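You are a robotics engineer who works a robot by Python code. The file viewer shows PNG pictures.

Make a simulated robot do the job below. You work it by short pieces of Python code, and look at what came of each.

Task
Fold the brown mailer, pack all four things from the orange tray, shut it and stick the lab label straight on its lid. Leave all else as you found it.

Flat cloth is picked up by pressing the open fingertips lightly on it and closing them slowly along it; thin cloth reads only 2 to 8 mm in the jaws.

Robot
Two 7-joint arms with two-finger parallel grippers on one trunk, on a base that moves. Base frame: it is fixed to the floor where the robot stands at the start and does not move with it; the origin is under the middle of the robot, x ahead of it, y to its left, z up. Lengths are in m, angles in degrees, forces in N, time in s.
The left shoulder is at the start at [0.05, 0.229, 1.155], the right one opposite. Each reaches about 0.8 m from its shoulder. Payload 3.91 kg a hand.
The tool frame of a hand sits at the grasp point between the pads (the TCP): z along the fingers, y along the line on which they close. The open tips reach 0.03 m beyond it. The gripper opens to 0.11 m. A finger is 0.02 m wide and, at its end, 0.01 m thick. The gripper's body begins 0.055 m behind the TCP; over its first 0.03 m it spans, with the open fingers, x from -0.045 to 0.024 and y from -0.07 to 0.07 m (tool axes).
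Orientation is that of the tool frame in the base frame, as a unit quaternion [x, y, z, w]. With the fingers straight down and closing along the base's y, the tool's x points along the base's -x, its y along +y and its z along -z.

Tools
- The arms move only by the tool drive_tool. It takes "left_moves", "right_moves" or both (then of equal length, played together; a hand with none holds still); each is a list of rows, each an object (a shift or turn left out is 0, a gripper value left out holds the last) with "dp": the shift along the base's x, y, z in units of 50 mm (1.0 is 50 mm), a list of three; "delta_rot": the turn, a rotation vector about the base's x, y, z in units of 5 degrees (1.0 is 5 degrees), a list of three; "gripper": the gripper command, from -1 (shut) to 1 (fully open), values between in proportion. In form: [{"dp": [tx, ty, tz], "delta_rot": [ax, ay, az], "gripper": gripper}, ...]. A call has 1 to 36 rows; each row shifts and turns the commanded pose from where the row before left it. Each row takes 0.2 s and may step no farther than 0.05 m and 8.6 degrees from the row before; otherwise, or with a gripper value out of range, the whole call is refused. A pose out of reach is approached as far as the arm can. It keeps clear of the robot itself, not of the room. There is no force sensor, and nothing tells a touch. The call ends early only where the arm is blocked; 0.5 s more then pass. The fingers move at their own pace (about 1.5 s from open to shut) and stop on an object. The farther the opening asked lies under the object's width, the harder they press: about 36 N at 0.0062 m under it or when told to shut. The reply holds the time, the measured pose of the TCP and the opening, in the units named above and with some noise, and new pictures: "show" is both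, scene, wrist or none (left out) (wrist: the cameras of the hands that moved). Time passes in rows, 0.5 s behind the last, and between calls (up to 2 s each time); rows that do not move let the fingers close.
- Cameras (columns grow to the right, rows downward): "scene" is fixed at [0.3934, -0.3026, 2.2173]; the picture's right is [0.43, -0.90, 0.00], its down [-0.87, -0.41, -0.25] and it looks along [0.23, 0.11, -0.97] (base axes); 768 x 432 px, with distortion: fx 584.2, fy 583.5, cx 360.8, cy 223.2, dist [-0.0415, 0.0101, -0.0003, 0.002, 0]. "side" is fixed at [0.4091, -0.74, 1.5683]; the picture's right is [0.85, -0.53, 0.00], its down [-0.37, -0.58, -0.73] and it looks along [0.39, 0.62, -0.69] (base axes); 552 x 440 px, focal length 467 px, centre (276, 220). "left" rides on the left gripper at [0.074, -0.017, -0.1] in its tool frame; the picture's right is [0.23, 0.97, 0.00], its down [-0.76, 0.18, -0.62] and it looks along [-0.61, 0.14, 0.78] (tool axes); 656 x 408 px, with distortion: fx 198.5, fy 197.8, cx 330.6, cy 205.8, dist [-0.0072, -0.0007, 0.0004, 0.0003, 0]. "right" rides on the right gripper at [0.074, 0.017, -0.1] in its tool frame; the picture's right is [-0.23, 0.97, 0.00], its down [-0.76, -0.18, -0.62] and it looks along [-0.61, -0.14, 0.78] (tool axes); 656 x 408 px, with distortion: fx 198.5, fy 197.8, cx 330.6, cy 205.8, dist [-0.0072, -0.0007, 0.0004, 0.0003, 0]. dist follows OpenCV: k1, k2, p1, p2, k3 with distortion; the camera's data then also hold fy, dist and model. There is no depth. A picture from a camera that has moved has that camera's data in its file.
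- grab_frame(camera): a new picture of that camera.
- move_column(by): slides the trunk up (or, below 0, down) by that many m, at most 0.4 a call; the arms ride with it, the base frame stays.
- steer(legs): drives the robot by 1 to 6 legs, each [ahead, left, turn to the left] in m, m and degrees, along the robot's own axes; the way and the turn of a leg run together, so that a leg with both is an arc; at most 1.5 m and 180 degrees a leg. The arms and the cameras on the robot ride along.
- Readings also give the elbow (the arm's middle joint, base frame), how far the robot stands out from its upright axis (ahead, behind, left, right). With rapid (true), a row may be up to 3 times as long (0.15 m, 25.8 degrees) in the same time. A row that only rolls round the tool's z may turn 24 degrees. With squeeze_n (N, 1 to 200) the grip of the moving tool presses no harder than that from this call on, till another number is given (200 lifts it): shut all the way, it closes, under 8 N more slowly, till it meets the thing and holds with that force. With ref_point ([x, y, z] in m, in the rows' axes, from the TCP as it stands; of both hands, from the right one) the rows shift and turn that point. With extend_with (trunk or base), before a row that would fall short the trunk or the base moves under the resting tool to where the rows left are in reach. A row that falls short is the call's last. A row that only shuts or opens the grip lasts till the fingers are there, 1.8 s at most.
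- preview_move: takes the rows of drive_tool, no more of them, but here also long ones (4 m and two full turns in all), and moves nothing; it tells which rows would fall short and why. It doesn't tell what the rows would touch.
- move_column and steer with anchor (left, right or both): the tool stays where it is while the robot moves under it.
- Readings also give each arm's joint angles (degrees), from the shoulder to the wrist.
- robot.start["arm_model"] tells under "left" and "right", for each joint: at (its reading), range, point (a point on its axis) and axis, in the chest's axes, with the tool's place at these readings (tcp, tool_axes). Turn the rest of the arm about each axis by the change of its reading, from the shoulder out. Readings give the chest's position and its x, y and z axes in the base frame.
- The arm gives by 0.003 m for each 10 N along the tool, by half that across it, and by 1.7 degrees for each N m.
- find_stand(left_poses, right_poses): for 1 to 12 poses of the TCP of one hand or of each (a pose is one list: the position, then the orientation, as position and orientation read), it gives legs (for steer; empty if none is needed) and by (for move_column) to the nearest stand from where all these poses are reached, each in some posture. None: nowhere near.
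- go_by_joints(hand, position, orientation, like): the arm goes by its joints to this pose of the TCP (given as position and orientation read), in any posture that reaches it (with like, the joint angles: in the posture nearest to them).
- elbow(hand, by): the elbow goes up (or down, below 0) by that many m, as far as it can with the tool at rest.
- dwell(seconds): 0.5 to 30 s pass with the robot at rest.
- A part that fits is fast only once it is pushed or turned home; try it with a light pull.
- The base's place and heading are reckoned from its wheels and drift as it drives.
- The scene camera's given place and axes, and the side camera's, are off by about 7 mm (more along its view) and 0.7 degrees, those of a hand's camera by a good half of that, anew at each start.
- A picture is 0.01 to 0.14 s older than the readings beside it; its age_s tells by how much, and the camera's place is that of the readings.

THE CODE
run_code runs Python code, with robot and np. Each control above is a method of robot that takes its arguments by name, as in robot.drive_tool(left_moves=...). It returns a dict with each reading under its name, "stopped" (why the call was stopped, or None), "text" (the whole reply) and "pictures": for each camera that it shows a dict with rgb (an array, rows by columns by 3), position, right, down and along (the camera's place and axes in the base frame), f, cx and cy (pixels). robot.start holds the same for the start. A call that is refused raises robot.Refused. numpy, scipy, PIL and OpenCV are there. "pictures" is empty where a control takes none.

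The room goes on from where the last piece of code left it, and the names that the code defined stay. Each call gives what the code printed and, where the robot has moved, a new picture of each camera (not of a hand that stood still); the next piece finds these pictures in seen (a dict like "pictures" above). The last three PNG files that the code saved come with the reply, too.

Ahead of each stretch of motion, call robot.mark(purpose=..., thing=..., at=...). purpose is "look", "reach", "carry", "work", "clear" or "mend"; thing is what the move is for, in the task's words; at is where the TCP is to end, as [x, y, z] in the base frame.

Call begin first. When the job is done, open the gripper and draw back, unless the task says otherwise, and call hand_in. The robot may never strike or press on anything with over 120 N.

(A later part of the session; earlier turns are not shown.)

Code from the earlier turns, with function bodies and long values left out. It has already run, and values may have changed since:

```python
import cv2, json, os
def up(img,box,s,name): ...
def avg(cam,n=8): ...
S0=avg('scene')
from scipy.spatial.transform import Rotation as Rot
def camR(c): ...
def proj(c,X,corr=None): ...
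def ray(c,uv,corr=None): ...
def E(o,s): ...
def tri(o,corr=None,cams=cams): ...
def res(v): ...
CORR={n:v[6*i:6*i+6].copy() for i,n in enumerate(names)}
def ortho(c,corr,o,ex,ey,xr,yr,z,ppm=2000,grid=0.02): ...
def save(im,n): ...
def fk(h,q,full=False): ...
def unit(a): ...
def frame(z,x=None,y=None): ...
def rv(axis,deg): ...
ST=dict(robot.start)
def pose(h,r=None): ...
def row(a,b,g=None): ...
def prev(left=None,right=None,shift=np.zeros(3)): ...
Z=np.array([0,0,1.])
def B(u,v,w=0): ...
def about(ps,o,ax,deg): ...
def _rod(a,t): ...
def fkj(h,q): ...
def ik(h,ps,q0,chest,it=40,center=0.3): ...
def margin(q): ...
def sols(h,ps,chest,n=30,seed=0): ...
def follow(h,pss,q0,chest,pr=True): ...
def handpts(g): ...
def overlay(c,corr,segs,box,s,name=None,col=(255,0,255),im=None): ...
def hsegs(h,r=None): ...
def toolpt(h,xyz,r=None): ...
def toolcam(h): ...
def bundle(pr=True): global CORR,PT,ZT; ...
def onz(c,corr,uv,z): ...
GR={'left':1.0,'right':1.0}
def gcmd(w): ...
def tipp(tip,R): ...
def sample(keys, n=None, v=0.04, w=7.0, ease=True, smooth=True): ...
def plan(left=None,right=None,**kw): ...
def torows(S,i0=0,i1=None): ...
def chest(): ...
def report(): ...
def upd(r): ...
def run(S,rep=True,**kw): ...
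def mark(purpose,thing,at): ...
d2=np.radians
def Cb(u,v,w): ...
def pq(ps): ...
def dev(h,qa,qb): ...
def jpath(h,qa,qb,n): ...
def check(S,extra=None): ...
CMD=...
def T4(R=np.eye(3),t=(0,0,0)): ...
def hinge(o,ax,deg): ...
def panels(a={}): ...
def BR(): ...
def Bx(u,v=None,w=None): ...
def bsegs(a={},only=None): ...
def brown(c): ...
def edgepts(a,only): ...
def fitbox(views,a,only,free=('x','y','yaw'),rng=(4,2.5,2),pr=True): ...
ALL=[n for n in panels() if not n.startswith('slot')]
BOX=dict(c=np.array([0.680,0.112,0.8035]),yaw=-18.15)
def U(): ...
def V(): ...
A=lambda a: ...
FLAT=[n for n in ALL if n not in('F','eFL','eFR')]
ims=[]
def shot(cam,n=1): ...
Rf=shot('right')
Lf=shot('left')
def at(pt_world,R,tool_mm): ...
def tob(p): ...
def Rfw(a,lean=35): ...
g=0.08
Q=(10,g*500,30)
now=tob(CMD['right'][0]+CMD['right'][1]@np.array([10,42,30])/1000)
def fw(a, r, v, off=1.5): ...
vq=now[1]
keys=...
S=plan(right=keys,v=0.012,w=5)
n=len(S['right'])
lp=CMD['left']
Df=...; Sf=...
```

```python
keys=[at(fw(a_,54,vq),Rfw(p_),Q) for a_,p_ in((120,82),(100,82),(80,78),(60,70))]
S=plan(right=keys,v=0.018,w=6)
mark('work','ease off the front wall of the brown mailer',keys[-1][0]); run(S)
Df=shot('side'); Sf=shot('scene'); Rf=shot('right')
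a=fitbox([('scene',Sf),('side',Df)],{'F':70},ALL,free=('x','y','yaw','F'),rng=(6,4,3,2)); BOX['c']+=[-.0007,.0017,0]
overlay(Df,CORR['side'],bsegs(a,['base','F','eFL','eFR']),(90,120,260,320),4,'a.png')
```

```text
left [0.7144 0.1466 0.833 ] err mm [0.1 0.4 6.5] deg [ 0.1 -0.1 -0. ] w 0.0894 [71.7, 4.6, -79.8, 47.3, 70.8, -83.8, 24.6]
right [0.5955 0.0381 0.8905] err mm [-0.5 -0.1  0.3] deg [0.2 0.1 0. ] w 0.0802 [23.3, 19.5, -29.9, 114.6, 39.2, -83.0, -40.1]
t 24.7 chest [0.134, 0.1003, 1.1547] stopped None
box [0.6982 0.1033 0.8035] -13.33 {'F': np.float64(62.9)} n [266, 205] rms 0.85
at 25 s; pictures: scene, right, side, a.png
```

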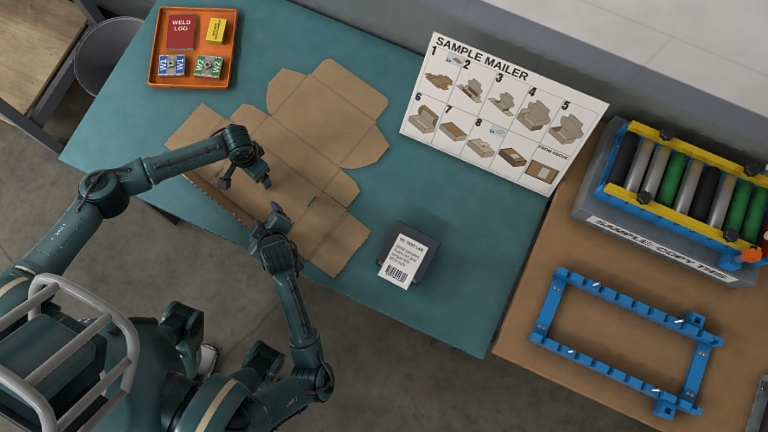

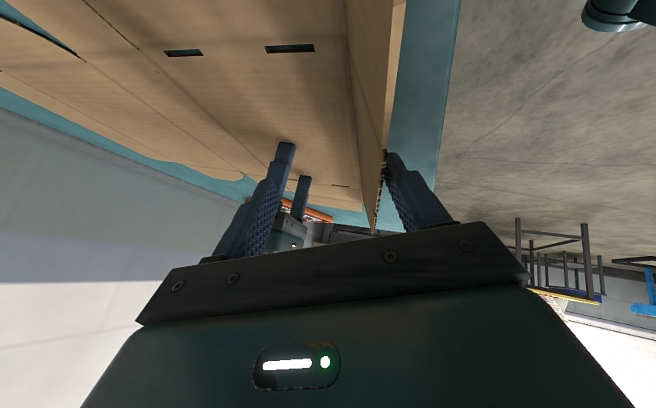

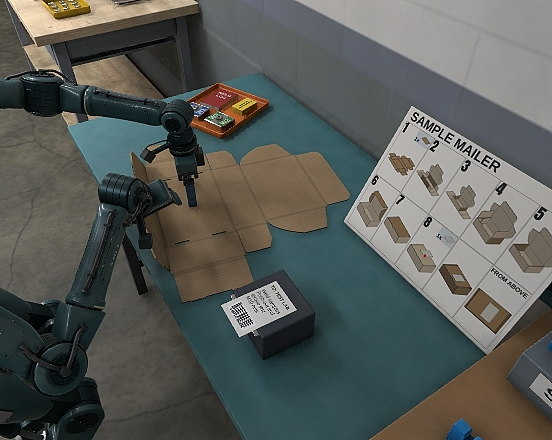

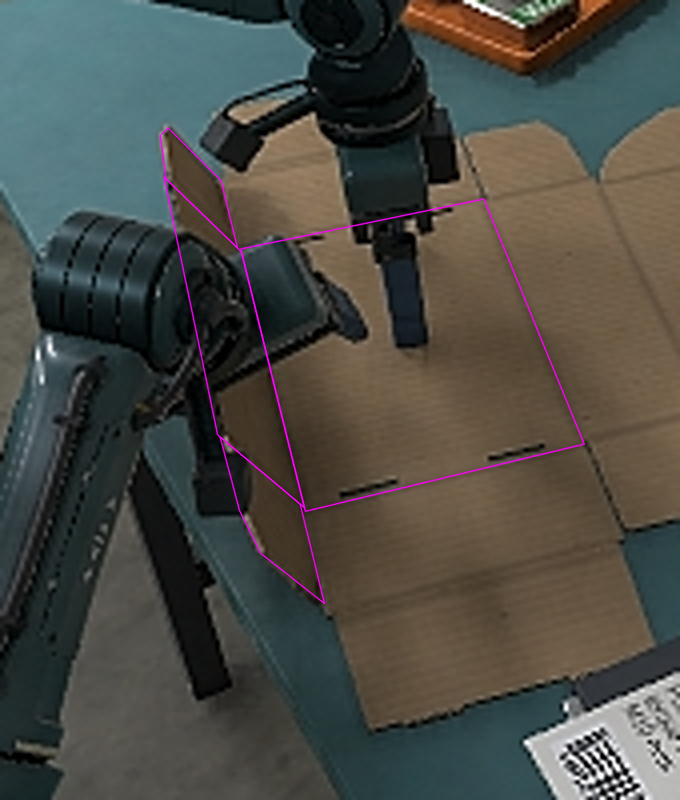

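```python
up(Rf['rgb'],(340,100,460,240),6,'b.png')
keys=[at(fw(a_,56,vq),Rfw(p_),Q) for a_,p_ in((48,60),(36,48))]
S=plan(right=keys,v=0.012,w=6)
if check(S): run(S)
Df=shot('side'); Sf=shot('scene'); Rf=shot('right')
a=fitbox([('scene',Sf),('side',Df)],{'F':50},ALL,free=('x','y','yaw','F'),rng=(6,4,3,2)); BOX['c']+=[-.0007,.0017,0]
overlay(Df,CORR['side'],bsegs(a,['base','F','eFL','eFR']),(90,120,260,320),4,'a.png')
```

```text
6 rows (every 1): every row is in reach
left [0.7144 0.1466 0.833 ] err mm [0.1 0.4 6.5] deg [ 0.1 -0.1 -0. ] w 0.0894 [71.7, 4.6, -79.8, 47.3, 70.8, -83.8, 24.6]
right [0.5617 0.0469 0.8821] err mm [-1.  -0.1 -0.9] deg [ 0.1 -0.2  0.3] w 0.0802 [10.8, 23.4, -37.5, 126.5, 13.8, -67.0, -40.8]
t 26.4 chest [0.134, 0.1003, 1.1547] stopped None
box [0.6981 0.103  0.8035] -13.32 {'F': np.float64(63.0)} n [272, 223] rms 0.82
at 26 s; pictures: scene, right, side, b.png, a.png
```

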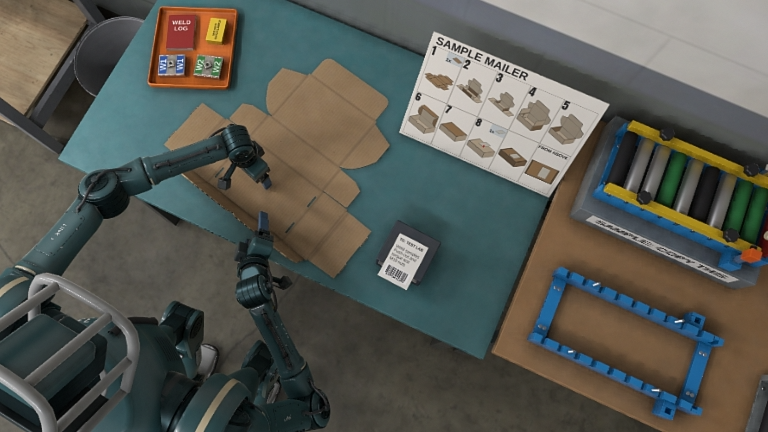

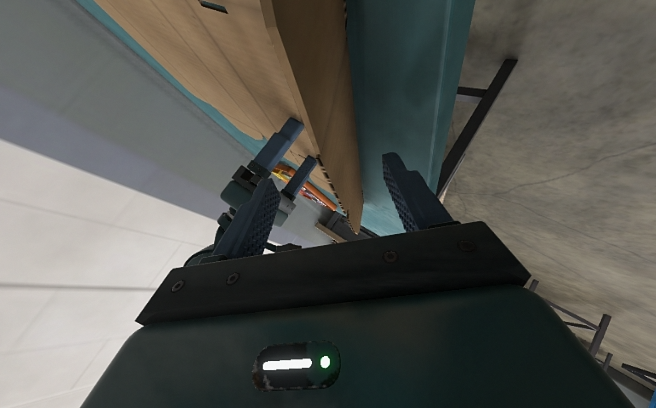

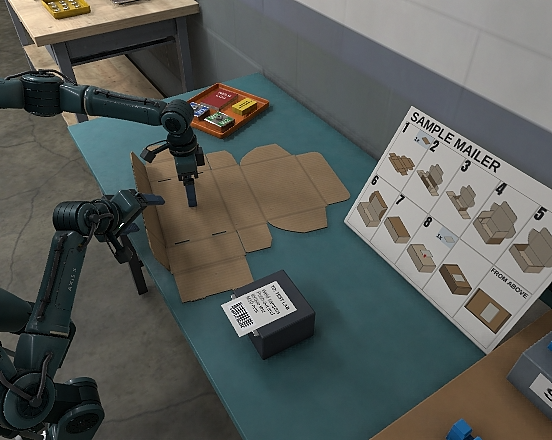

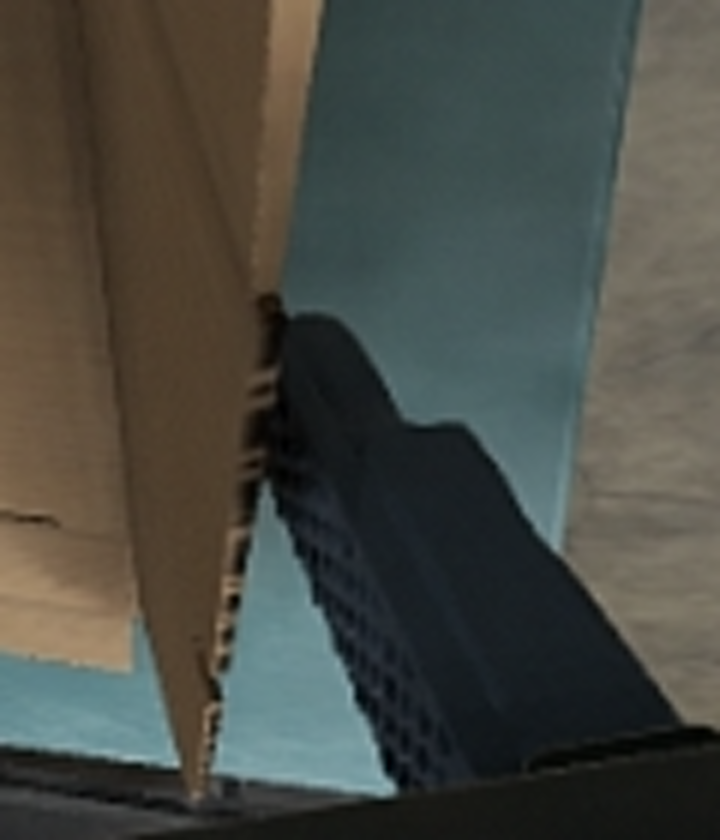

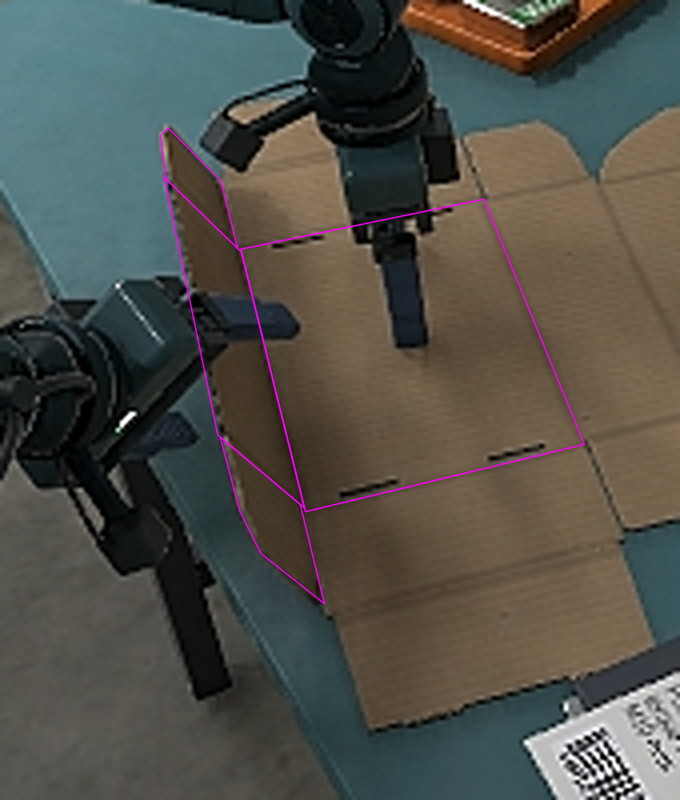

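```python
ZT=0.803; BOX['c'][2]=ZT
Lh=tipp(Bx(32,45,-6.5),frame(-Z,x=-U()))
lp=CMD['left']; mid=(lp[0]+Lh[0])/2+Z*0.014
S=plan(left=[(lp[0]+Z*0.010,lp[1]),(mid,Lh[1]),(Lh[0]+Z*0.009,Lh[1]),Lh],right=[at(fw(57,56,-78),Rfw(66),Q)],v=0.010)
keys=[at(fw(a_,56,-78),Rfw(p_),Q) for a_,p_ in((80,76),(100,82),(125,84),(152,84))]
if check(S):
    mark('reach','base panel of the brown mailer',Lh[0]); run(S)
    S=plan(right=keys,v=0.014,w=5)
    mark('work','crease the front wall of the brown mailer',keys[-1][0]); run(S)
    Df=shot('side'); Sf=shot('scene'); Rf=shot('right')
    a=fitbox([('scene',Sf),('side',Df)],{},FLAT,rng=(4,3,2)); BOX['c']+=[-.0007,.0017,0]
    im=None
    for F,col in((135,(255,255,0)),(150,(255,0,255))): im=overlay(Rf,CORR['right'],bsegs({'F':F},['F','eFL','eFR']),(200,0,520,260),3,col=col,im=im)
    save(im,'a.png')
```

```text
7 rows (every 1): every row is in reach
left [0.739  0.1426 0.8325] err mm [0.1 1.5 6. ] deg [ 0.   0.  -0.1] w 0.0894 [73.5, -3.7, -78.2, 29.6, 70.8, -82.0, 19.9]
right [0.5899 0.0405 0.892 ] err mm [-1.3  0.1  0.4] deg [ 0.2 -0.2  0.1] w 0.0802 [21.5, 20.1, -31.2, 117.6, 34.9, -80.7, -40.1]
t 28.4 chest [0.1337, 0.1004, 1.1543] stopped None
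left [0.7394 0.1424 0.8325] err mm [0.5 1.3 6. ] deg [-0.1 -0.2 -0. ] w 0.0894 [73.4, -3.8, -78.2, 29.4, 70.7, -81.7, 19.8]
right [0.6792 0.0213 0.8701] err mm [-2.4  2.3  6.7] deg [0.9 0.5 0.2] w 0.0812 [37.2, 14.6, -26.3, 84.6, 53.2, -85.3, -49.2]
t 30.9 chest [0.133, 0.1023, 1.1543] stopped None
box [0.6989 0.102  0.803 ] -12.24 {} n [274, 223] rms 1.05
at 31 s; pictures: scene, right, left, side, a.png
```

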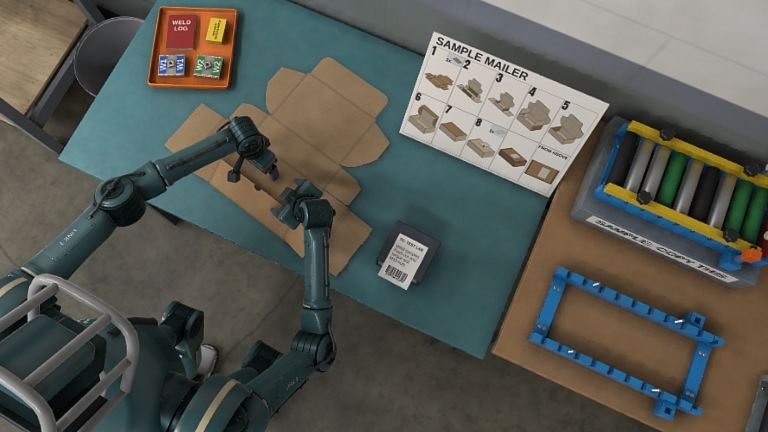

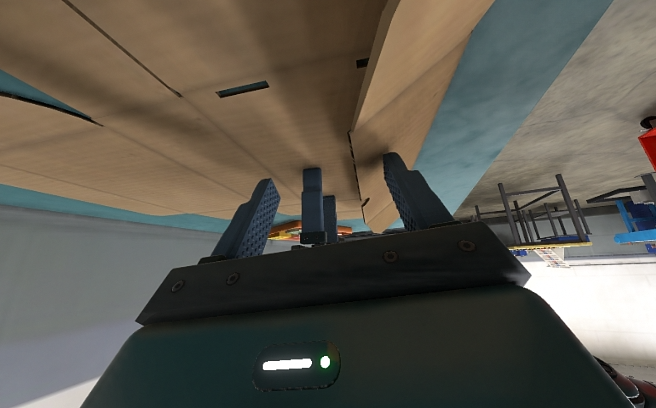

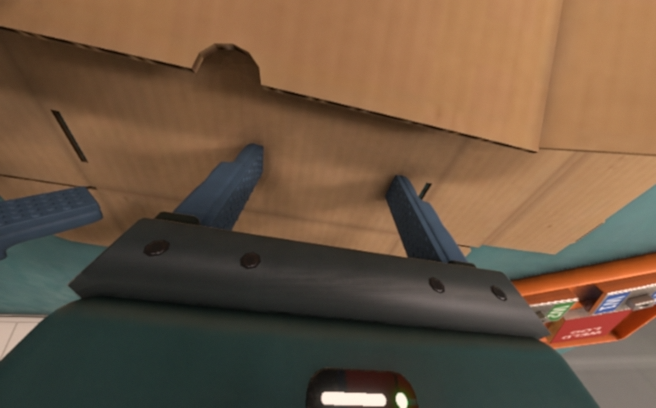

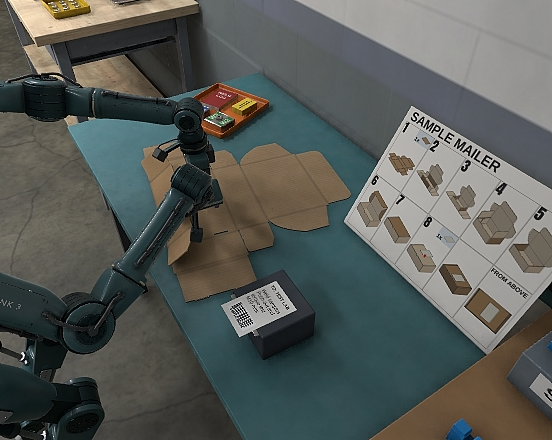

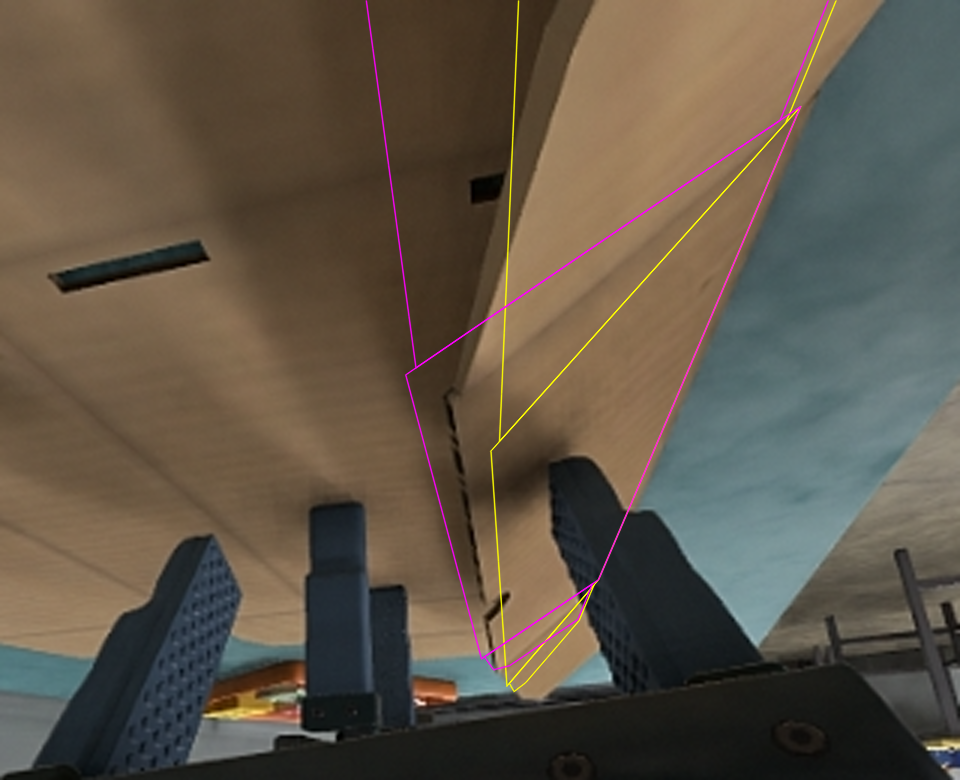

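```python
upd(robot.dwell(seconds=3)); report()
keys=[at(fw(a_,56,-78),Rfw(p_),Q) for a_,p_ in((125,84),(100,82),(80,78),(58,72))]
S=plan(right=keys,v=0.02,w=6)
mark('work','ease off the front wall of the brown mailer',keys[-1][0]); run(S)
Df=shot('side'); Sf=shot('scene'); Rf=shot('right')
a=fitbox([('scene',Sf),('side',Df)],{'F':70},ALL,free=('x','y','yaw','F'),rng=(6,4,3,2)); BOX['c']+=[-.0007,.0017,0]
overlay(Df,CORR['side'],bsegs(a,['base','F','eFL','eFR']),(90,120,260,320),4,'a.png')
overlay(Rf,CORR['right'],bsegs(a,['F','eFL','eFR']),(200,0,520,260),3,'b.png')
```

```text
left [0.7394 0.1424 0.8325] err mm [0.5 1.3 6. ] deg [-0.1 -0.1  0.1] w 0.0894 [73.5, -3.8, -78.2, 29.5, 70.7, -81.7, 19.9]
right [0.6803 0.0194 0.8685] err mm [-1.3  0.4  5.1] deg [0.7 0.4 0.1] w 0.081 [37.1, 14.6, -26.4, 84.6, 52.9, -84.9, -49.2]
t 34.6 chest [0.1332, 0.1023, 1.1543] stopped None
left [0.7395 0.1423 0.8325] err mm [0.6 1.2 6. ] deg [-0.  -0.2  0.1] w 0.0894 [73.4, -3.8, -78.2, 29.4, 70.8, -81.8, 19.9]
right [0.5995 0.0355 0.8901] err mm [ 1.1 -0.9  0.7] deg [ 0.1 -0.5  0.3] w 0.0802 [24.0, 19.4, -29.1, 112.8, 41.7, -83.5, -41.6]
t 36.4 chest [0.1337, 0.1008, 1.156] stopped None
box [0.7001 0.1021 0.803 ] -12.26 {'F': np.float64(79.8)} n [296, 201] rms 1.03
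at 36 s; pictures: scene, right, side, a.png, b.png
```

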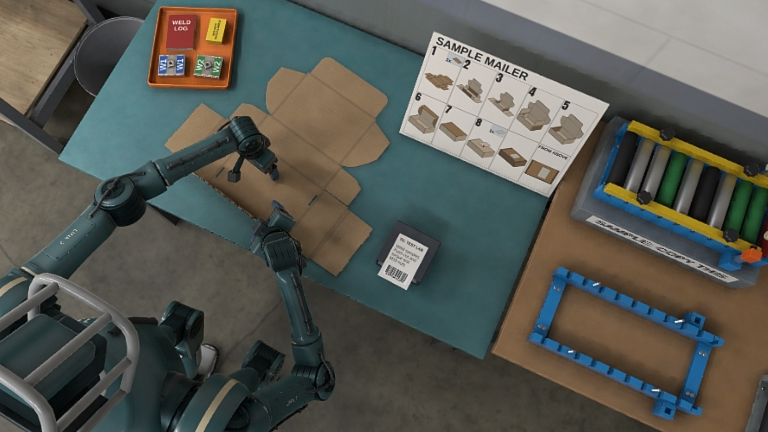

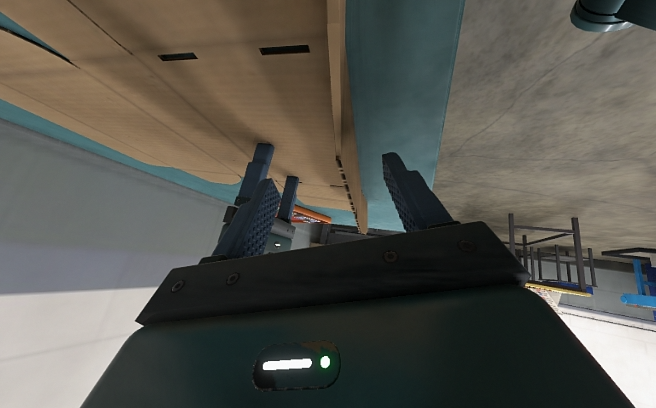

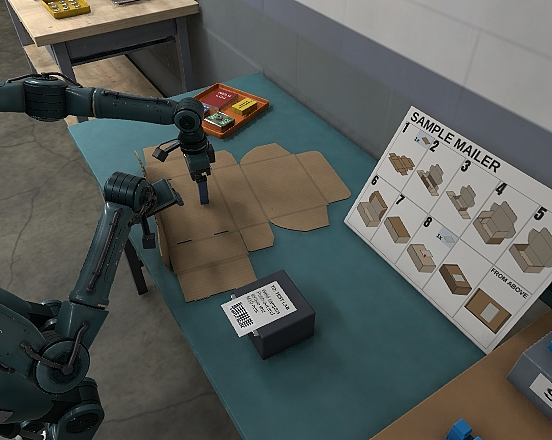

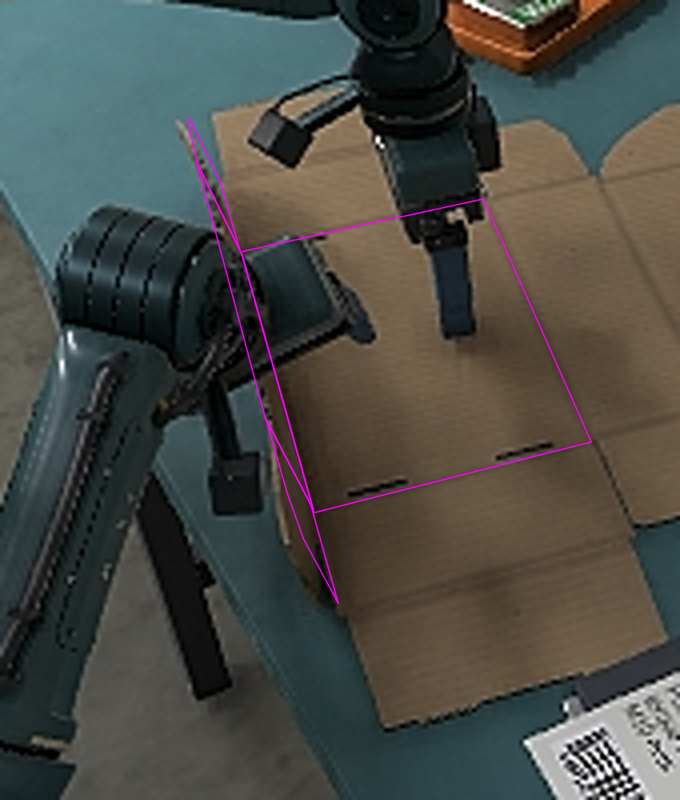

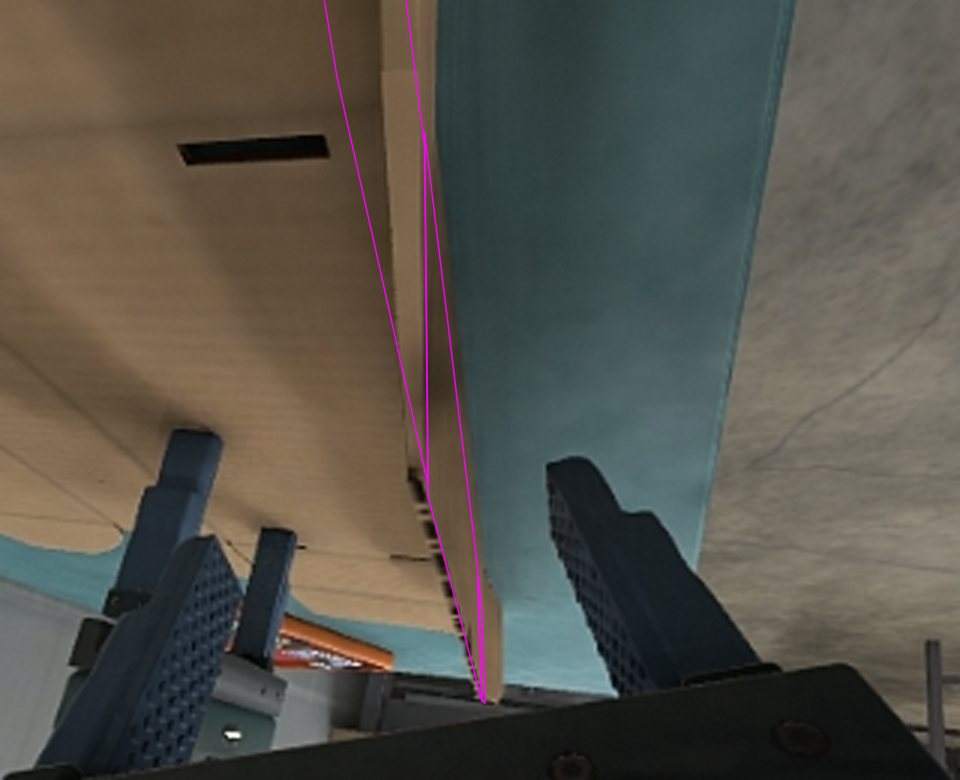

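```python
def hboxes(h,g):
    s=-1 if h=='left' else 1; g=g*500; Bs=[]
    for k in(-1,1):
        yy=lambda a,b:tuple(sorted((k*a,k*b)))
        Bs+=[('tip',(-9.5,9.5),yy(g,g+10),(10,30)),('finger',(-12,12),yy(g,g+15),(-55,10))]
    Bs+=[('body',(-24,24),(-57,57),(-115,-55)),('conn',(-45,-22),(-22,22),(-120,-70)),('wrist',(-42,42),(-42,42),(-235,-115)),
         ('cam',(60,102),(s*19-19,s*19+19),(-130,-90)),('bracket',(30,80),(s*12-12,s*12+12),(-145,-112))]
    return Bs
from matplotlib.path import Path as MPath
_fl={}
for n,p in panels().items():
    if n.startswith('slot'): continue
    lo,hi=p[:,:2].min(0),p[:,:2].max(0); G=np.array([(x,y) for x in np.arange(lo[0],hi[0]+.1,4) for y in np.arange(lo[1],hi[1]+.1,4)])
    G=G[MPath(p[:,:2]).contains_points(G)]
    Ee=np.concatenate([np.linspace(p[i,:2],p[(i+1)%len(p),:2],25) for i in range(len(p))])
    G=np.r_[G,Ee]; _fl[n]=np.c_[G,np.ones(len(G))]@np.linalg.pinv(np.c_[p[:,:2],np.ones(len(p))])
def cloud(a): return {n:_fl[n]@p for n,p in panels(a).items() if n in _fl}
def hcorners(h,ps,g): return np.array([(x,y,z) for b in hboxes(h,g) for x in b[1] for y in b[2] for z in b[3]])/1000@ps[1].T+ps[0]
def clear(h,ps,g,a,thr=6,skip=(),extra=None):
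    out=[]; C={n:Bx(p-[0,0,0]) for n,p in cloud(a).items()}
    if extra: C.update(extra)
    for n,W in C.items():
        if n in skip: continue
        L=(W-ps[0])@ps[1]*1000
        best={}
        for b in hboxes(h,g):
            c=np.array([np.mean(b[i]) for i in(1,2,3)]); e=np.array([np.ptp(b[i])/2 for i in(1,2,3)]); q=np.abs(L-c)-e
            d=(np.linalg.norm(np.maximum(q,0),axis=1)+np.minimum(q.max(1),0)).min(); best[b[0]]=min(best.get(b[0],1e9),d)
        out+=['%s/%s %.0f'%(k,n,d) for k,d in best.items() if d<thr]
    cs=hcorners(h,ps,g); on=cs[cs[:,0]>0.533]
    return out+(['table %.0f'%((on[:,2].min()-0.800)*1000)] if len(on) and on[:,2].min()<0.812 else [])
def bdir(u,v,w): return BR()@unit([u,v,w])
OLD=dict(c=BOX['c'].copy(),yaw=BOX['yaw']); print(OLD)
pinO=tipp(fw(83,49,-76,0),Rfw(83))
NEW=dict(c=np.array([0.62,0.09,ZT]),yaw=20.)
BOX.update(NEW)
def Rpin(pitch,lift): return tipp(fw(pitch,49,-76,0)+Z*lift,Rfw(pitch))
def bwp(a,r,v,off): return Bx(81+r*np.cos(d2(a))+off*np.sin(d2(a)),v,-1.5+r*np.sin(d2(a))-off*np.cos(d2(a)))
Lpre=tipp(Bx(180,225,55),frame(bdir(0,-1,-0.14),x=Z)); Lin=tipp(Bx(180,116,42),Lpre[1])
Rhold=tipp(Bx(-20,10,5-6),frame(bdir(0.5,0,-0.866),y=V()))
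print('L'); q,_=follow('left',[Lpre,Lin],[45,18,-25,55,91,-78,92],chest())
print('R'); q,_=follow('right',[Rpin(83,0.01),Rpin(45,0.01),Rhold],ST['right_joint angles'],chest())
print('hold',clear('right',Rhold,0.09,dict(F=83,B=145,lid=-20),8))
Lk=[(30,97,116,(0,1,0.14)),(50,97,116,(0,1,0.1)),(70,97,114,(0.08,1,0.1)),(88,95,102,(0.3,1,0.25)),(100,75,95,(0.42,0.78,0.46)),(115,58,95,(0.42,0.74,0.52)),(135,57,95,(0.4,0.72,0.56)),(150,57,95,(0.38,0.72,0.58))]
for a_,r_,v_,d_ in Lk:
    ps=tipp(bwp(a_,r_,v_,12),frame(-bdir(*d_),x=Z)); 
    q,e,el=ik('left',ps,[45,18,-25,55,91,-78,92],chest())
    print(a_,q.round(0),round(e,4),clear('left',ps,0,dict(F=83,B=min(a_,145),lid=min(0,125-a_))))
BOX.update(OLD)
```

```text
Traceback (most recent call last):
  File "code31", line 10, in <module>
    from matplotlib.path import Path as MPath
ModuleNotFoundError: No module named 'matplotlib'
at 36 s; pictures: none, as the robot has not moved
```

```python
_fl={}
for n,p in panels().items():
    if n.startswith('slot'): continue
    lo,hi=p[:,:2].min(0),p[:,:2].max(0); poly=p[:,:2].astype(np.float32)
    G=np.array([(x,y) for x in np.arange(lo[0],hi[0]+.1,4) for y in np.arange(lo[1],hi[1]+.1,4) if cv2.pointPolygonTest(poly,(float(x),float(y)),False)>=0])
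    Ee=np.concatenate([np.linspace(p[i,:2],p[(i+1)%len(p),:2],25) for i in range(len(p))])
    G=np.r_[G,Ee]; _fl[n]=np.c_[G,np.ones(len(G))]@np.linalg.pinv(np.c_[p[:,:2],np.ones(len(p))])
def cloud(a): return {n:_fl[n]@p for n,p in panels(a).items() if n in _fl}
def hcorners(h,ps,g): return np.array([(x,y,z) for b in hboxes(h,g) for x in b[1] for y in b[2] for z in b[3]])/1000@ps[1].T+ps[0]
def hdist(h,ps,g,W):
    L=(W-ps[0])@ps[1]*1000; best={}
    for b in hboxes(h,g):
        c=np.array([np.mean(b[i]) for i in(1,2,3)]); e=np.array([np.ptp(b[i])/2 for i in(1,2,3)]); q=np.abs(L-c)-e
        d=(np.linalg.norm(np.maximum(q,0),axis=1)+np.minimum(q.max(1),0)).min(); best[b[0]]=min(best.get(b[0],1e9),d)
    return best
def clear(h,ps,g,a,thr=6,skip=(),extra=None):
    out=[]; C={n:Bx(p) for n,p in cloud(a).items()}
    if extra: C.update(extra)
    for n,W in C.items():
        if n in skip: continue
        out+=['%s/%s %.0f'%(k,n,d) for k,d in hdist(h,ps,g,W).items() if d<thr]
    cs=hcorners(h,ps,g); on=cs[cs[:,0]>0.533]
    return out+(['table %.0f'%((on[:,2].min()-0.800)*1000)] if len(on) and on[:,2].min()<0.812 else [])
def bdir(u,v,w): return BR()@unit([u,v,w])
OLD=dict(c=BOX['c'].copy(),yaw=BOX['yaw']); print(OLD)
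pinO=tipp(fw(83,49,-76,0),Rfw(83))
NEW=dict(c=np.array([0.62,0.09,ZT]),yaw=20.)
BOX.update(NEW)
def Rpin(pitch,lift): return tipp(fw(pitch,49,-76,0)+Z*lift,Rfw(pitch))
def bwp(a,r,v,off): return Bx(81+r*np.cos(d2(a))+off*np.sin(d2(a)),v,-1.5+r*np.sin(d2(a))-off*np.cos(d2(a)))
Lpre=tipp(Bx(180,225,55),frame(bdir(0,-1,-0.14),x=Z)); Lin=tipp(Bx(180,116,42),Lpre[1])
Rhold=tipp(Bx(-20,10,5-6),frame(bdir(0.5,0,-0.866),y=V()))
print('L'); q,_=follow('left',[Lpre,Lin],[45,18,-25,55,91,-78,92],chest())
print('R'); q,_=follow('right',[Rpin(83,0.01),Rpin(45,0.01),Rhold],ST['right_joint angles'],chest())
print('hold',clear('right',Rhold,0.09,dict(F=83,B=145,lid=-20),8))
Lk=[(30,97,116,(0,1,0.14)),(50,97,116,(0,1,0.1)),(70,97,114,(0.08,1,0.1)),(88,95,102,(0.3,1,0.25)),(100,75,95,(0.42,0.78,0.46)),(115,58,95,(0.42,0.74,0.52)),(135,57,95,(0.4,0.72,0.56)),(150,57,95,(0.38,0.72,0.58))]
for a_,r_,v_,d_ in Lk:
    ps=tipp(bwp(a_,r_,v_,12),frame(-bdir(*d_),x=Z)); 
    q,e,el=ik('left',ps,[45,18,-25,55,91,-78,92],chest())
    print(a_,q.round(0),round(e,4),clear('left',ps,0,dict(F=83,B=min(a_,145),lid=min(0,125-a_))))
BOX.update(OLD)
```

```text
{'c': array([0.69938763, 0.10381493, 0.803     ]), 'yaw': np.float64(-12.264584230648257)}
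L
   [ 35.  28.  -4.  45. 108. -86.  84.] err 0.000 m 29 [0.36 0.47 0.94]
   [ 39.  17.  -6.  43. 101. -77.  84.] err 0.000 m 38 [0.38 0.42 0.94]
R
   [ 41.  41. -44. 101.  86. -84. -69.] err 0.000 m 31 [ 0.35 -0.32  0.98]
   [ 12.  58. -36. 121.  78. -40. -92.] err 0.000 m 23 [ 0.24 -0.38  0.99]
   [ 19.   3. -39. 107.   4. -91.  22.] err 0.000 m 24 [ 0.3  -0.13  0.87]
hold ['tip/base -3', 'body/F -2', 'conn/lid -1', 'wrist/lid -0', 'wrist/tuck -7', 'table -3']
30 [ 36.  17.  -5.  46. 100. -77.  84.] 0.0 ['tip/lid 3', 'body/eBL 5', 'tip/fL -1', 'finger/fL -6', 'table 9']
50 [ 31.  18.  -5.  59. 103. -75.  91.] 0.0 ['tip/lid 3', 'tip/fL -0', 'finger/fL -6']
70 [ 29.  21.  -8.  66. 105. -76.  95.] 0.0 ['tip/lid 2', 'tip/fL 0', 'finger/fL -3']
88 [ 36.  26. -21.  66. 108. -81.  97.] 0.0 ['tip/lid 2', 'tip/fL 4', 'finger/fL 2']
100 [ 47.  29. -39.  63. 108. -85.  96.] 0.0 ['tip/B 3', 'tip/lid 3', 'body/fL 4']
115 [ 46.  30. -42.  66. 106. -83.  97.] 0.0 ['tip/B 3']
135 [ 44.  32. -43.  73. 103. -80. 101.] 0.0 ['tip/B 2']
150 [ 41.  33. -43.  77. 101. -77. 103.] 0.0 ['tip/B -2']
at 36 s; pictures: none, as the robot has not moved
```

```python
BOX.update(NEW); Lhi=tipp(Bx(170,235,150),frame(bdir(0,-1,-0.35),x=Z)); BOX.update(OLD)
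def slerp(Ra,Rb,t): return Rot.from_rotvec(t*Rot.from_matrix(Rb@Ra.T).as_rotvec()).as_matrix()@Ra
lp=CMD['left']
SL=sample([lp+(GR['left'],),(lp[0]+[-0.004,0.004,0.045],lp[1],0.3),(lp[0]+[-0.03,0.09,0.11],slerp(lp[1],Lhi[1],0.35),-0.5),Lhi+(-1,)],w=7.5)
SR=sample([CMD['right']+(GR['right'],),pinO+(gcmd(0.05),)],n=4)+[pinO+(-1,)]*5
def carry(t):
    BOX['c']=OLD['c']+(NEW['c']-OLD['c'])*t; BOX['yaw']=OLD['yaw']+(NEW['yaw']-OLD['yaw'])*t
    return Rpin(83-36*t,0.010*min(1,3*t))
K=[carry(t)+(-1,) for t in(0,0.15,0.33,0.66,1)]; BOX.update(OLD)
SR+=sample(K,v=0.02,w=4.5)
n=max(len(SL),len(SR)); print(len(SL),len(SR))
S=dict(left=SL+[SL[-1]]*(n-len(SL)),right=SR+[SR[-1]]*(n-len(SR)))
q,w_=follow('left',[p[:2] for p in SL],ST['left_joint angles'],chest(),False); print(q.round(0),w_)
if check(S):
    mark('carry','brown mailer',SR[-1][0]); run(S)
    BOX.update(c=NEW['c'].copy(),yaw=NEW['yaw'])
```

```text
25 22
[ 35.  42. -13.  71. 110. -79. 108.] (np.float64(19.542867401264512), np.float64(1.4685907133966727e-11))
25 rows (every 1): every row is in reach
left [0.6889 0.3958 0.9635] err mm [-0.8  0.2  0.6] deg [ 0.1 -0.3 -0.2] w 0.0001 [42.0, 54.4, -36.8, 72.4, 130.4, -67.0, 100.5]
right [ 0.5285 -0.0423  0.8646] err mm [-0.1  0.2 -0.7] deg [ 0.3 -0.1 -0.3] w 0.0028 [1.2, 40.2, -15.9, 120.8, 71.4, -60.7, -96.6]
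t 42.6 chest [0.1365, 0.0996, 1.1551] stopped None
at 43 s; pictures: scene, right, left, side
```

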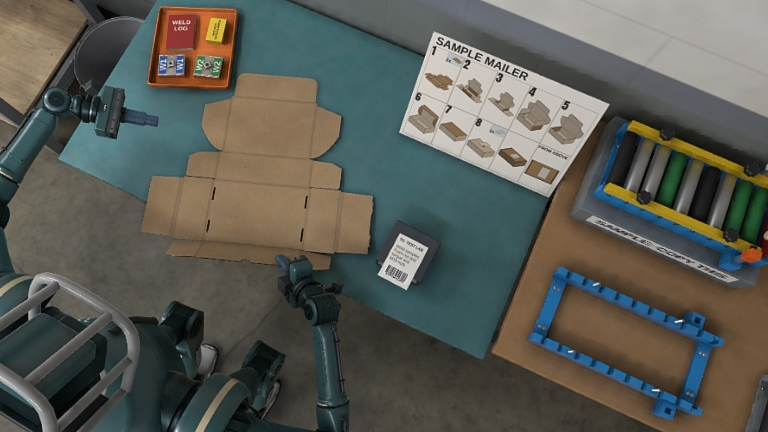

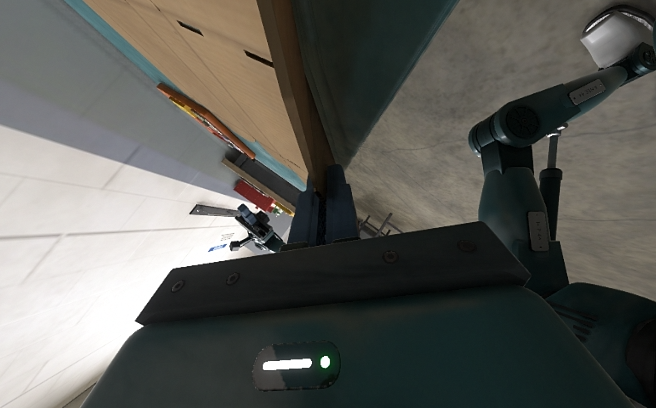

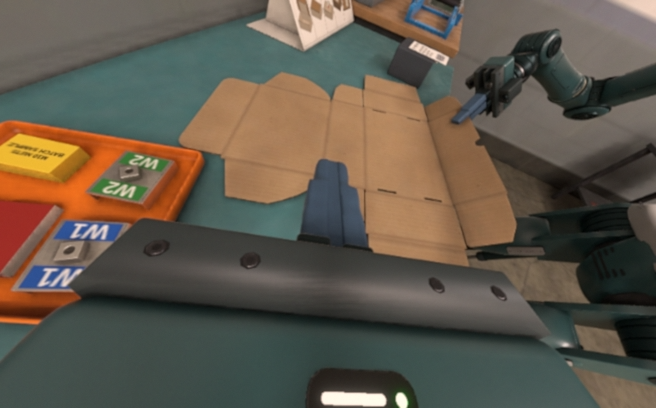

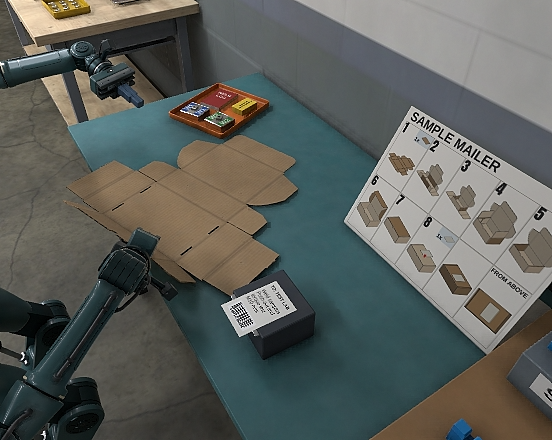

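```python
_pan0=panels
def panels(a={}):
    out=_pan0(a); M=hinge((-81,0,0),(0,-1,0),a.get('P',0))@hinge((0,0,0),(1,0,0),a.get('roll',0))
    return {n:p@M[:3,:3].T+M[:3,3] for n,p in out.items()}
Df=shot('side'); Sf=shot('scene'); Rf=shot('right'); Lf=shot('left')
BOX['c'][2]=ZT+0.008
a=fitbox([('scene',Sf),('side',Df)],{'F':47},ALL,free=('x','y','z','yaw','F','P','B','lid'),rng=(6,4,3,2))
overlay(Df,CORR['side'],bsegs(a),(50,80,330,310),4,'a.png')
overlay(Lf,CORR['left'],bsegs(a),(130,50,560,280),3,'b.png')
bx=(140,0,330,110); save(np.vstack([overlay(S0,None,[],bx,5),overlay(Sf,None,[],bx,5)]),'c.png')
```

```text
Traceback (most recent call last):
  File "code34", line 8, in <module>
    a=fitbox([('scene',Sf),('side',Df)],{'F':47},ALL,free=('x','y','z','yaw','F','P','B','lid'),rng=(6,4,3,2))
  File "code21", line 39, in fitbox
    sol=least_squares(res,np.zeros(len(free)),loss='soft_l1',f_scale=0.4,diff_step=None); a=setp(sol.x,base)
  File "code21", line 38, in res
    return np.concatenate([((proj(c,W[ok],CORR[n])-u[ok])*nr[ok]).sum(1) for n,c,ok,u,nr in M]+[np.array(v)*0.01])
                                    ~^^^^
IndexError: boolean index did not match indexed array along axis 0; size of axis is 1113 but size of corresponding boolean axis is 1114
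at 43 s; pictures: none, as the robot has not moved
```

```python
def edgepts(a,only):
    out=[]
    for n,p in panels(a).items():
        if n not in only: continue
        cen=p.mean(0)
        for i in range(len(p)):
            A_,B_=p[i],p[(i+1)%len(p)]; L=round(float(np.linalg.norm(B_-A_)),4); k=int(L/6+0.013)
            t=(np.arange(k)+.5)/max(k,1); t=t[np.minimum(t,1-t)*L>5.013]
            if not len(t): continue
            x=A_+np.outer(t,B_-A_); tg=(B_-A_)/L; nr=unit((A_-cen)-tg*((A_-cen)@tg))
            out.append(np.stack([x,np.tile(tg,(len(t),1)),np.tile(nr,(len(t),1))],1))
    return np.concatenate(out)
BOX.update(c=NEW['c']+[0,0,0.008],yaw=20.)
a=fitbox([('scene',Sf),('side',Df)],{'F':47},ALL,free=('x','y','z','yaw','F','P','B','lid'),rng=(6,4,3,2))
overlay(Df,CORR['side'],bsegs(a),(50,80,330,310),4,'a.png')
overlay(Lf,CORR['left'],bsegs(a),(130,50,560,280),3,'b.png')
bx=(140,0,330,110); save(np.vstack([overlay(S0,None,[],bx,4),overlay(Sf,None,[],bx,4)]),'c.png')
```

```text
box [0.6241 0.0854 0.8083] 19.38 {'F': np.float64(42.3), 'P': np.float64(1.1), 'B': np.float64(-2.3), 'lid': np.float64(1.0)} n [193, 185] rms 0.73
at 43 s; pictures: a.png, b.png, c.png
```

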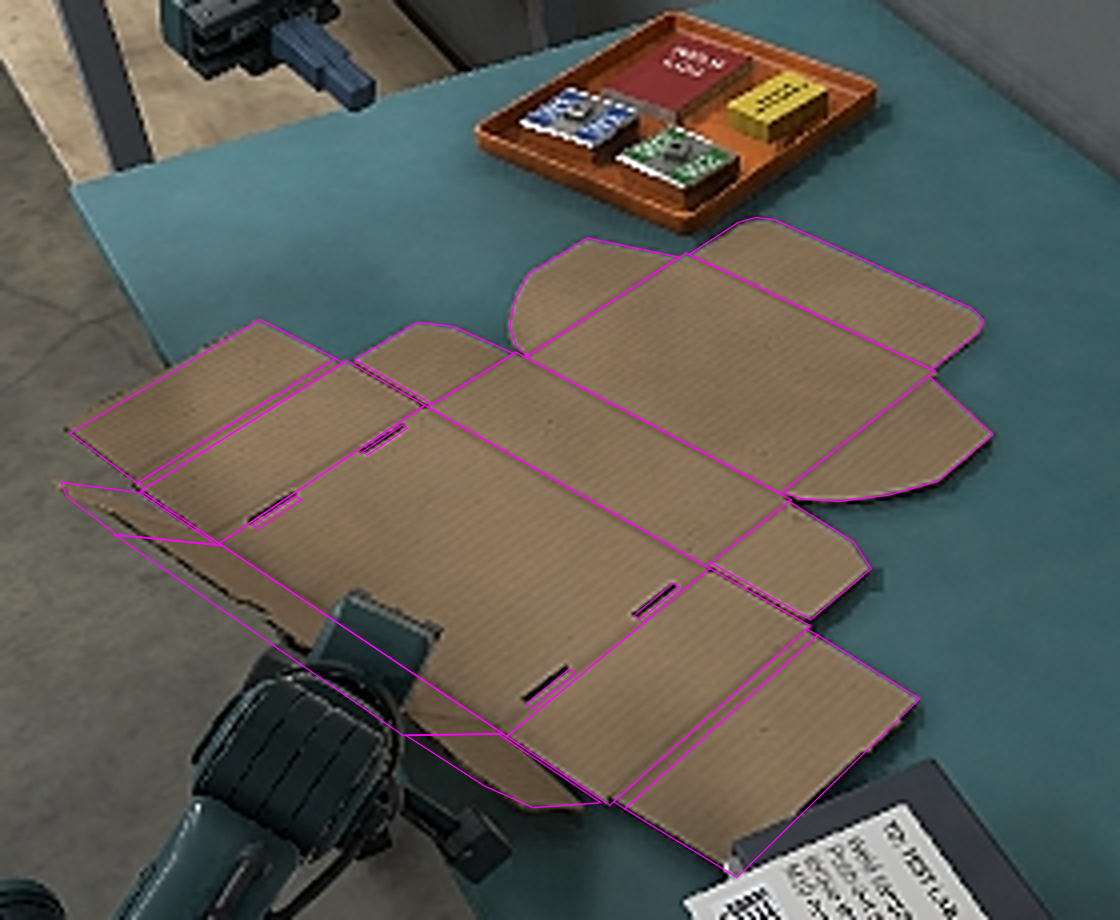

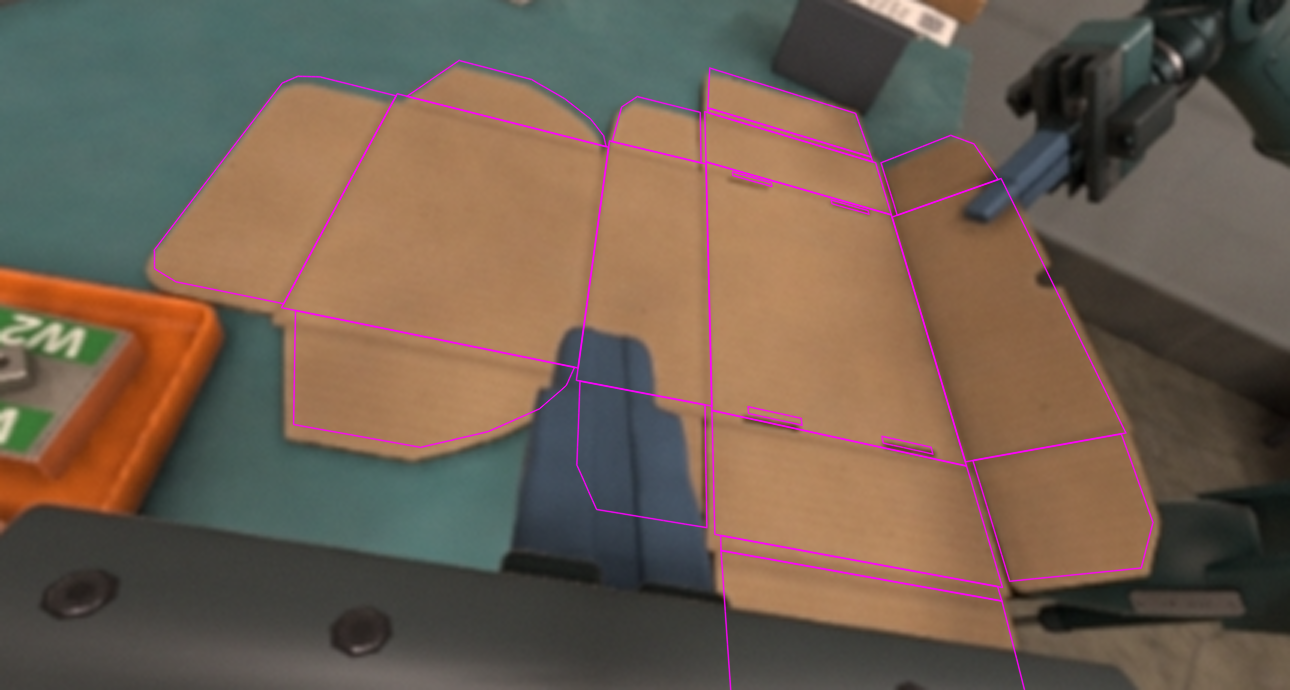

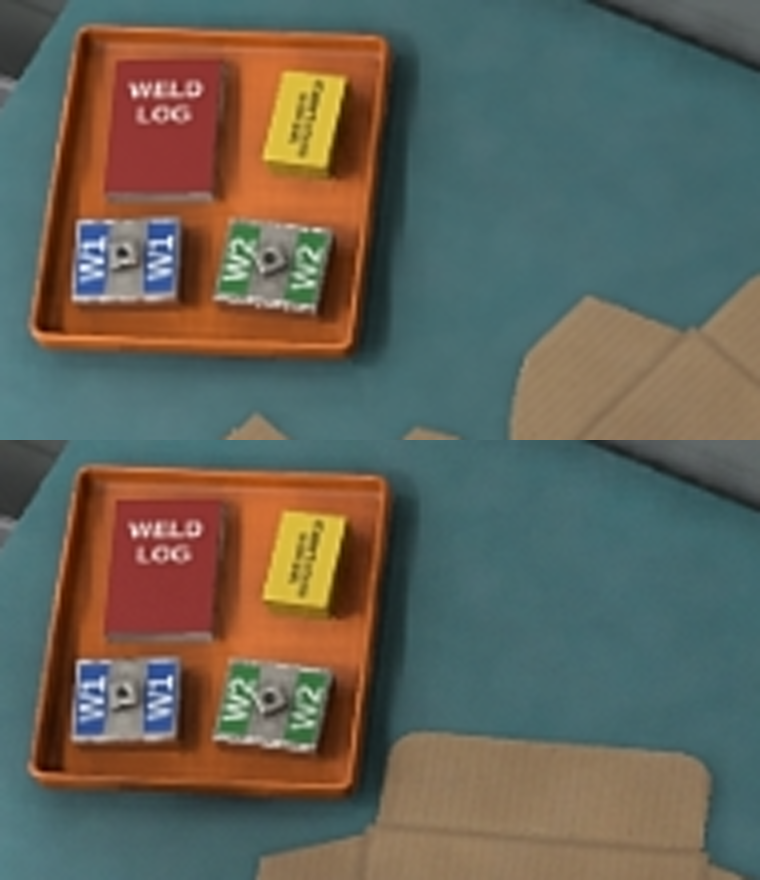

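```python
BOX.update(c=NEW['c'].copy(),yaw=20.)
p0=Rpin(72,0.05); piv=Bx(-81,-76,50)
Rup=about(p0,piv,U(),12)
Rl=frame(bdir(0,-1,-0.2),x=Z)
Lpre=tipp(Bx(186,212,36),Rl)
print(clear('left',tipp(Bx(186,116,32),Rl),0,{},skip=ALL))
S=plan(right=[Rup],left=[Lpre],v=0.018,w=4.5)
if check(S):
    mark('reach','underside of the lid of the brown mailer',Lpre[0]); run(S)
    Df=shot('side'); Sf=shot('scene'); Lf=shot('left')
    BOX['c']=NEW['c']+[0,0,0.064]
    a=fitbox([('scene',Sf),('side',Df)],{'F':66,'P':-5,'roll':12},ALL,free=('x','y','z','yaw','F','P','roll','B'),rng=(7,5,3,2))
    overlay(Df,CORR['side'],bsegs(a),(50,60,330,310),3,'a.png')
    print('lid heights at v=116',[round((Bx(cloud(a)['fL']))[:,2].min(),3)],Bx(panels(a)['fL']).round(3))
```

```text
['table 10']
9 rows (every 1): every row is in reach
left [0.7115 0.3799 0.8459] err mm [-0.7 -0.6  1. ] deg [-0.1 -0.2  0.1] w 0.0001 [40.1, 36.8, -34.4, 43.8, 132.3, -74.6, 77.5]
right [ 0.5592 -0.0465  0.9167] err mm [ 0.1 -0.4  0.3] deg [ 0.  -0.1 -0. ] w 0.0028 [24.8, 38.0, -21.2, 106.1, 89.6, -85.0, -78.6]
t 44.9 chest [0.1363, 0.0996, 1.1551] stopped None
box [0.6224 0.0841 0.8668] 20.69 {'F': np.float64(67.4), 'P': np.float64(-2.7), 'roll': np.float64(11.7), 'B': np.float64(-1.8)} n [179, 179] rms 0.80
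lid heights at v=116 [np.float64(0.864)] [[0.734 0.244 0.876]
 [0.732 0.258 0.878]
 [0.737 0.28  0.881]
 [0.751 0.306 0.883]
 [0.773 0.331 0.884]
 [0.827 0.352 0.88 ]
 [0.871 0.297 0.864]]
at 45 s; pictures: scene, right, left, side, a.png
```

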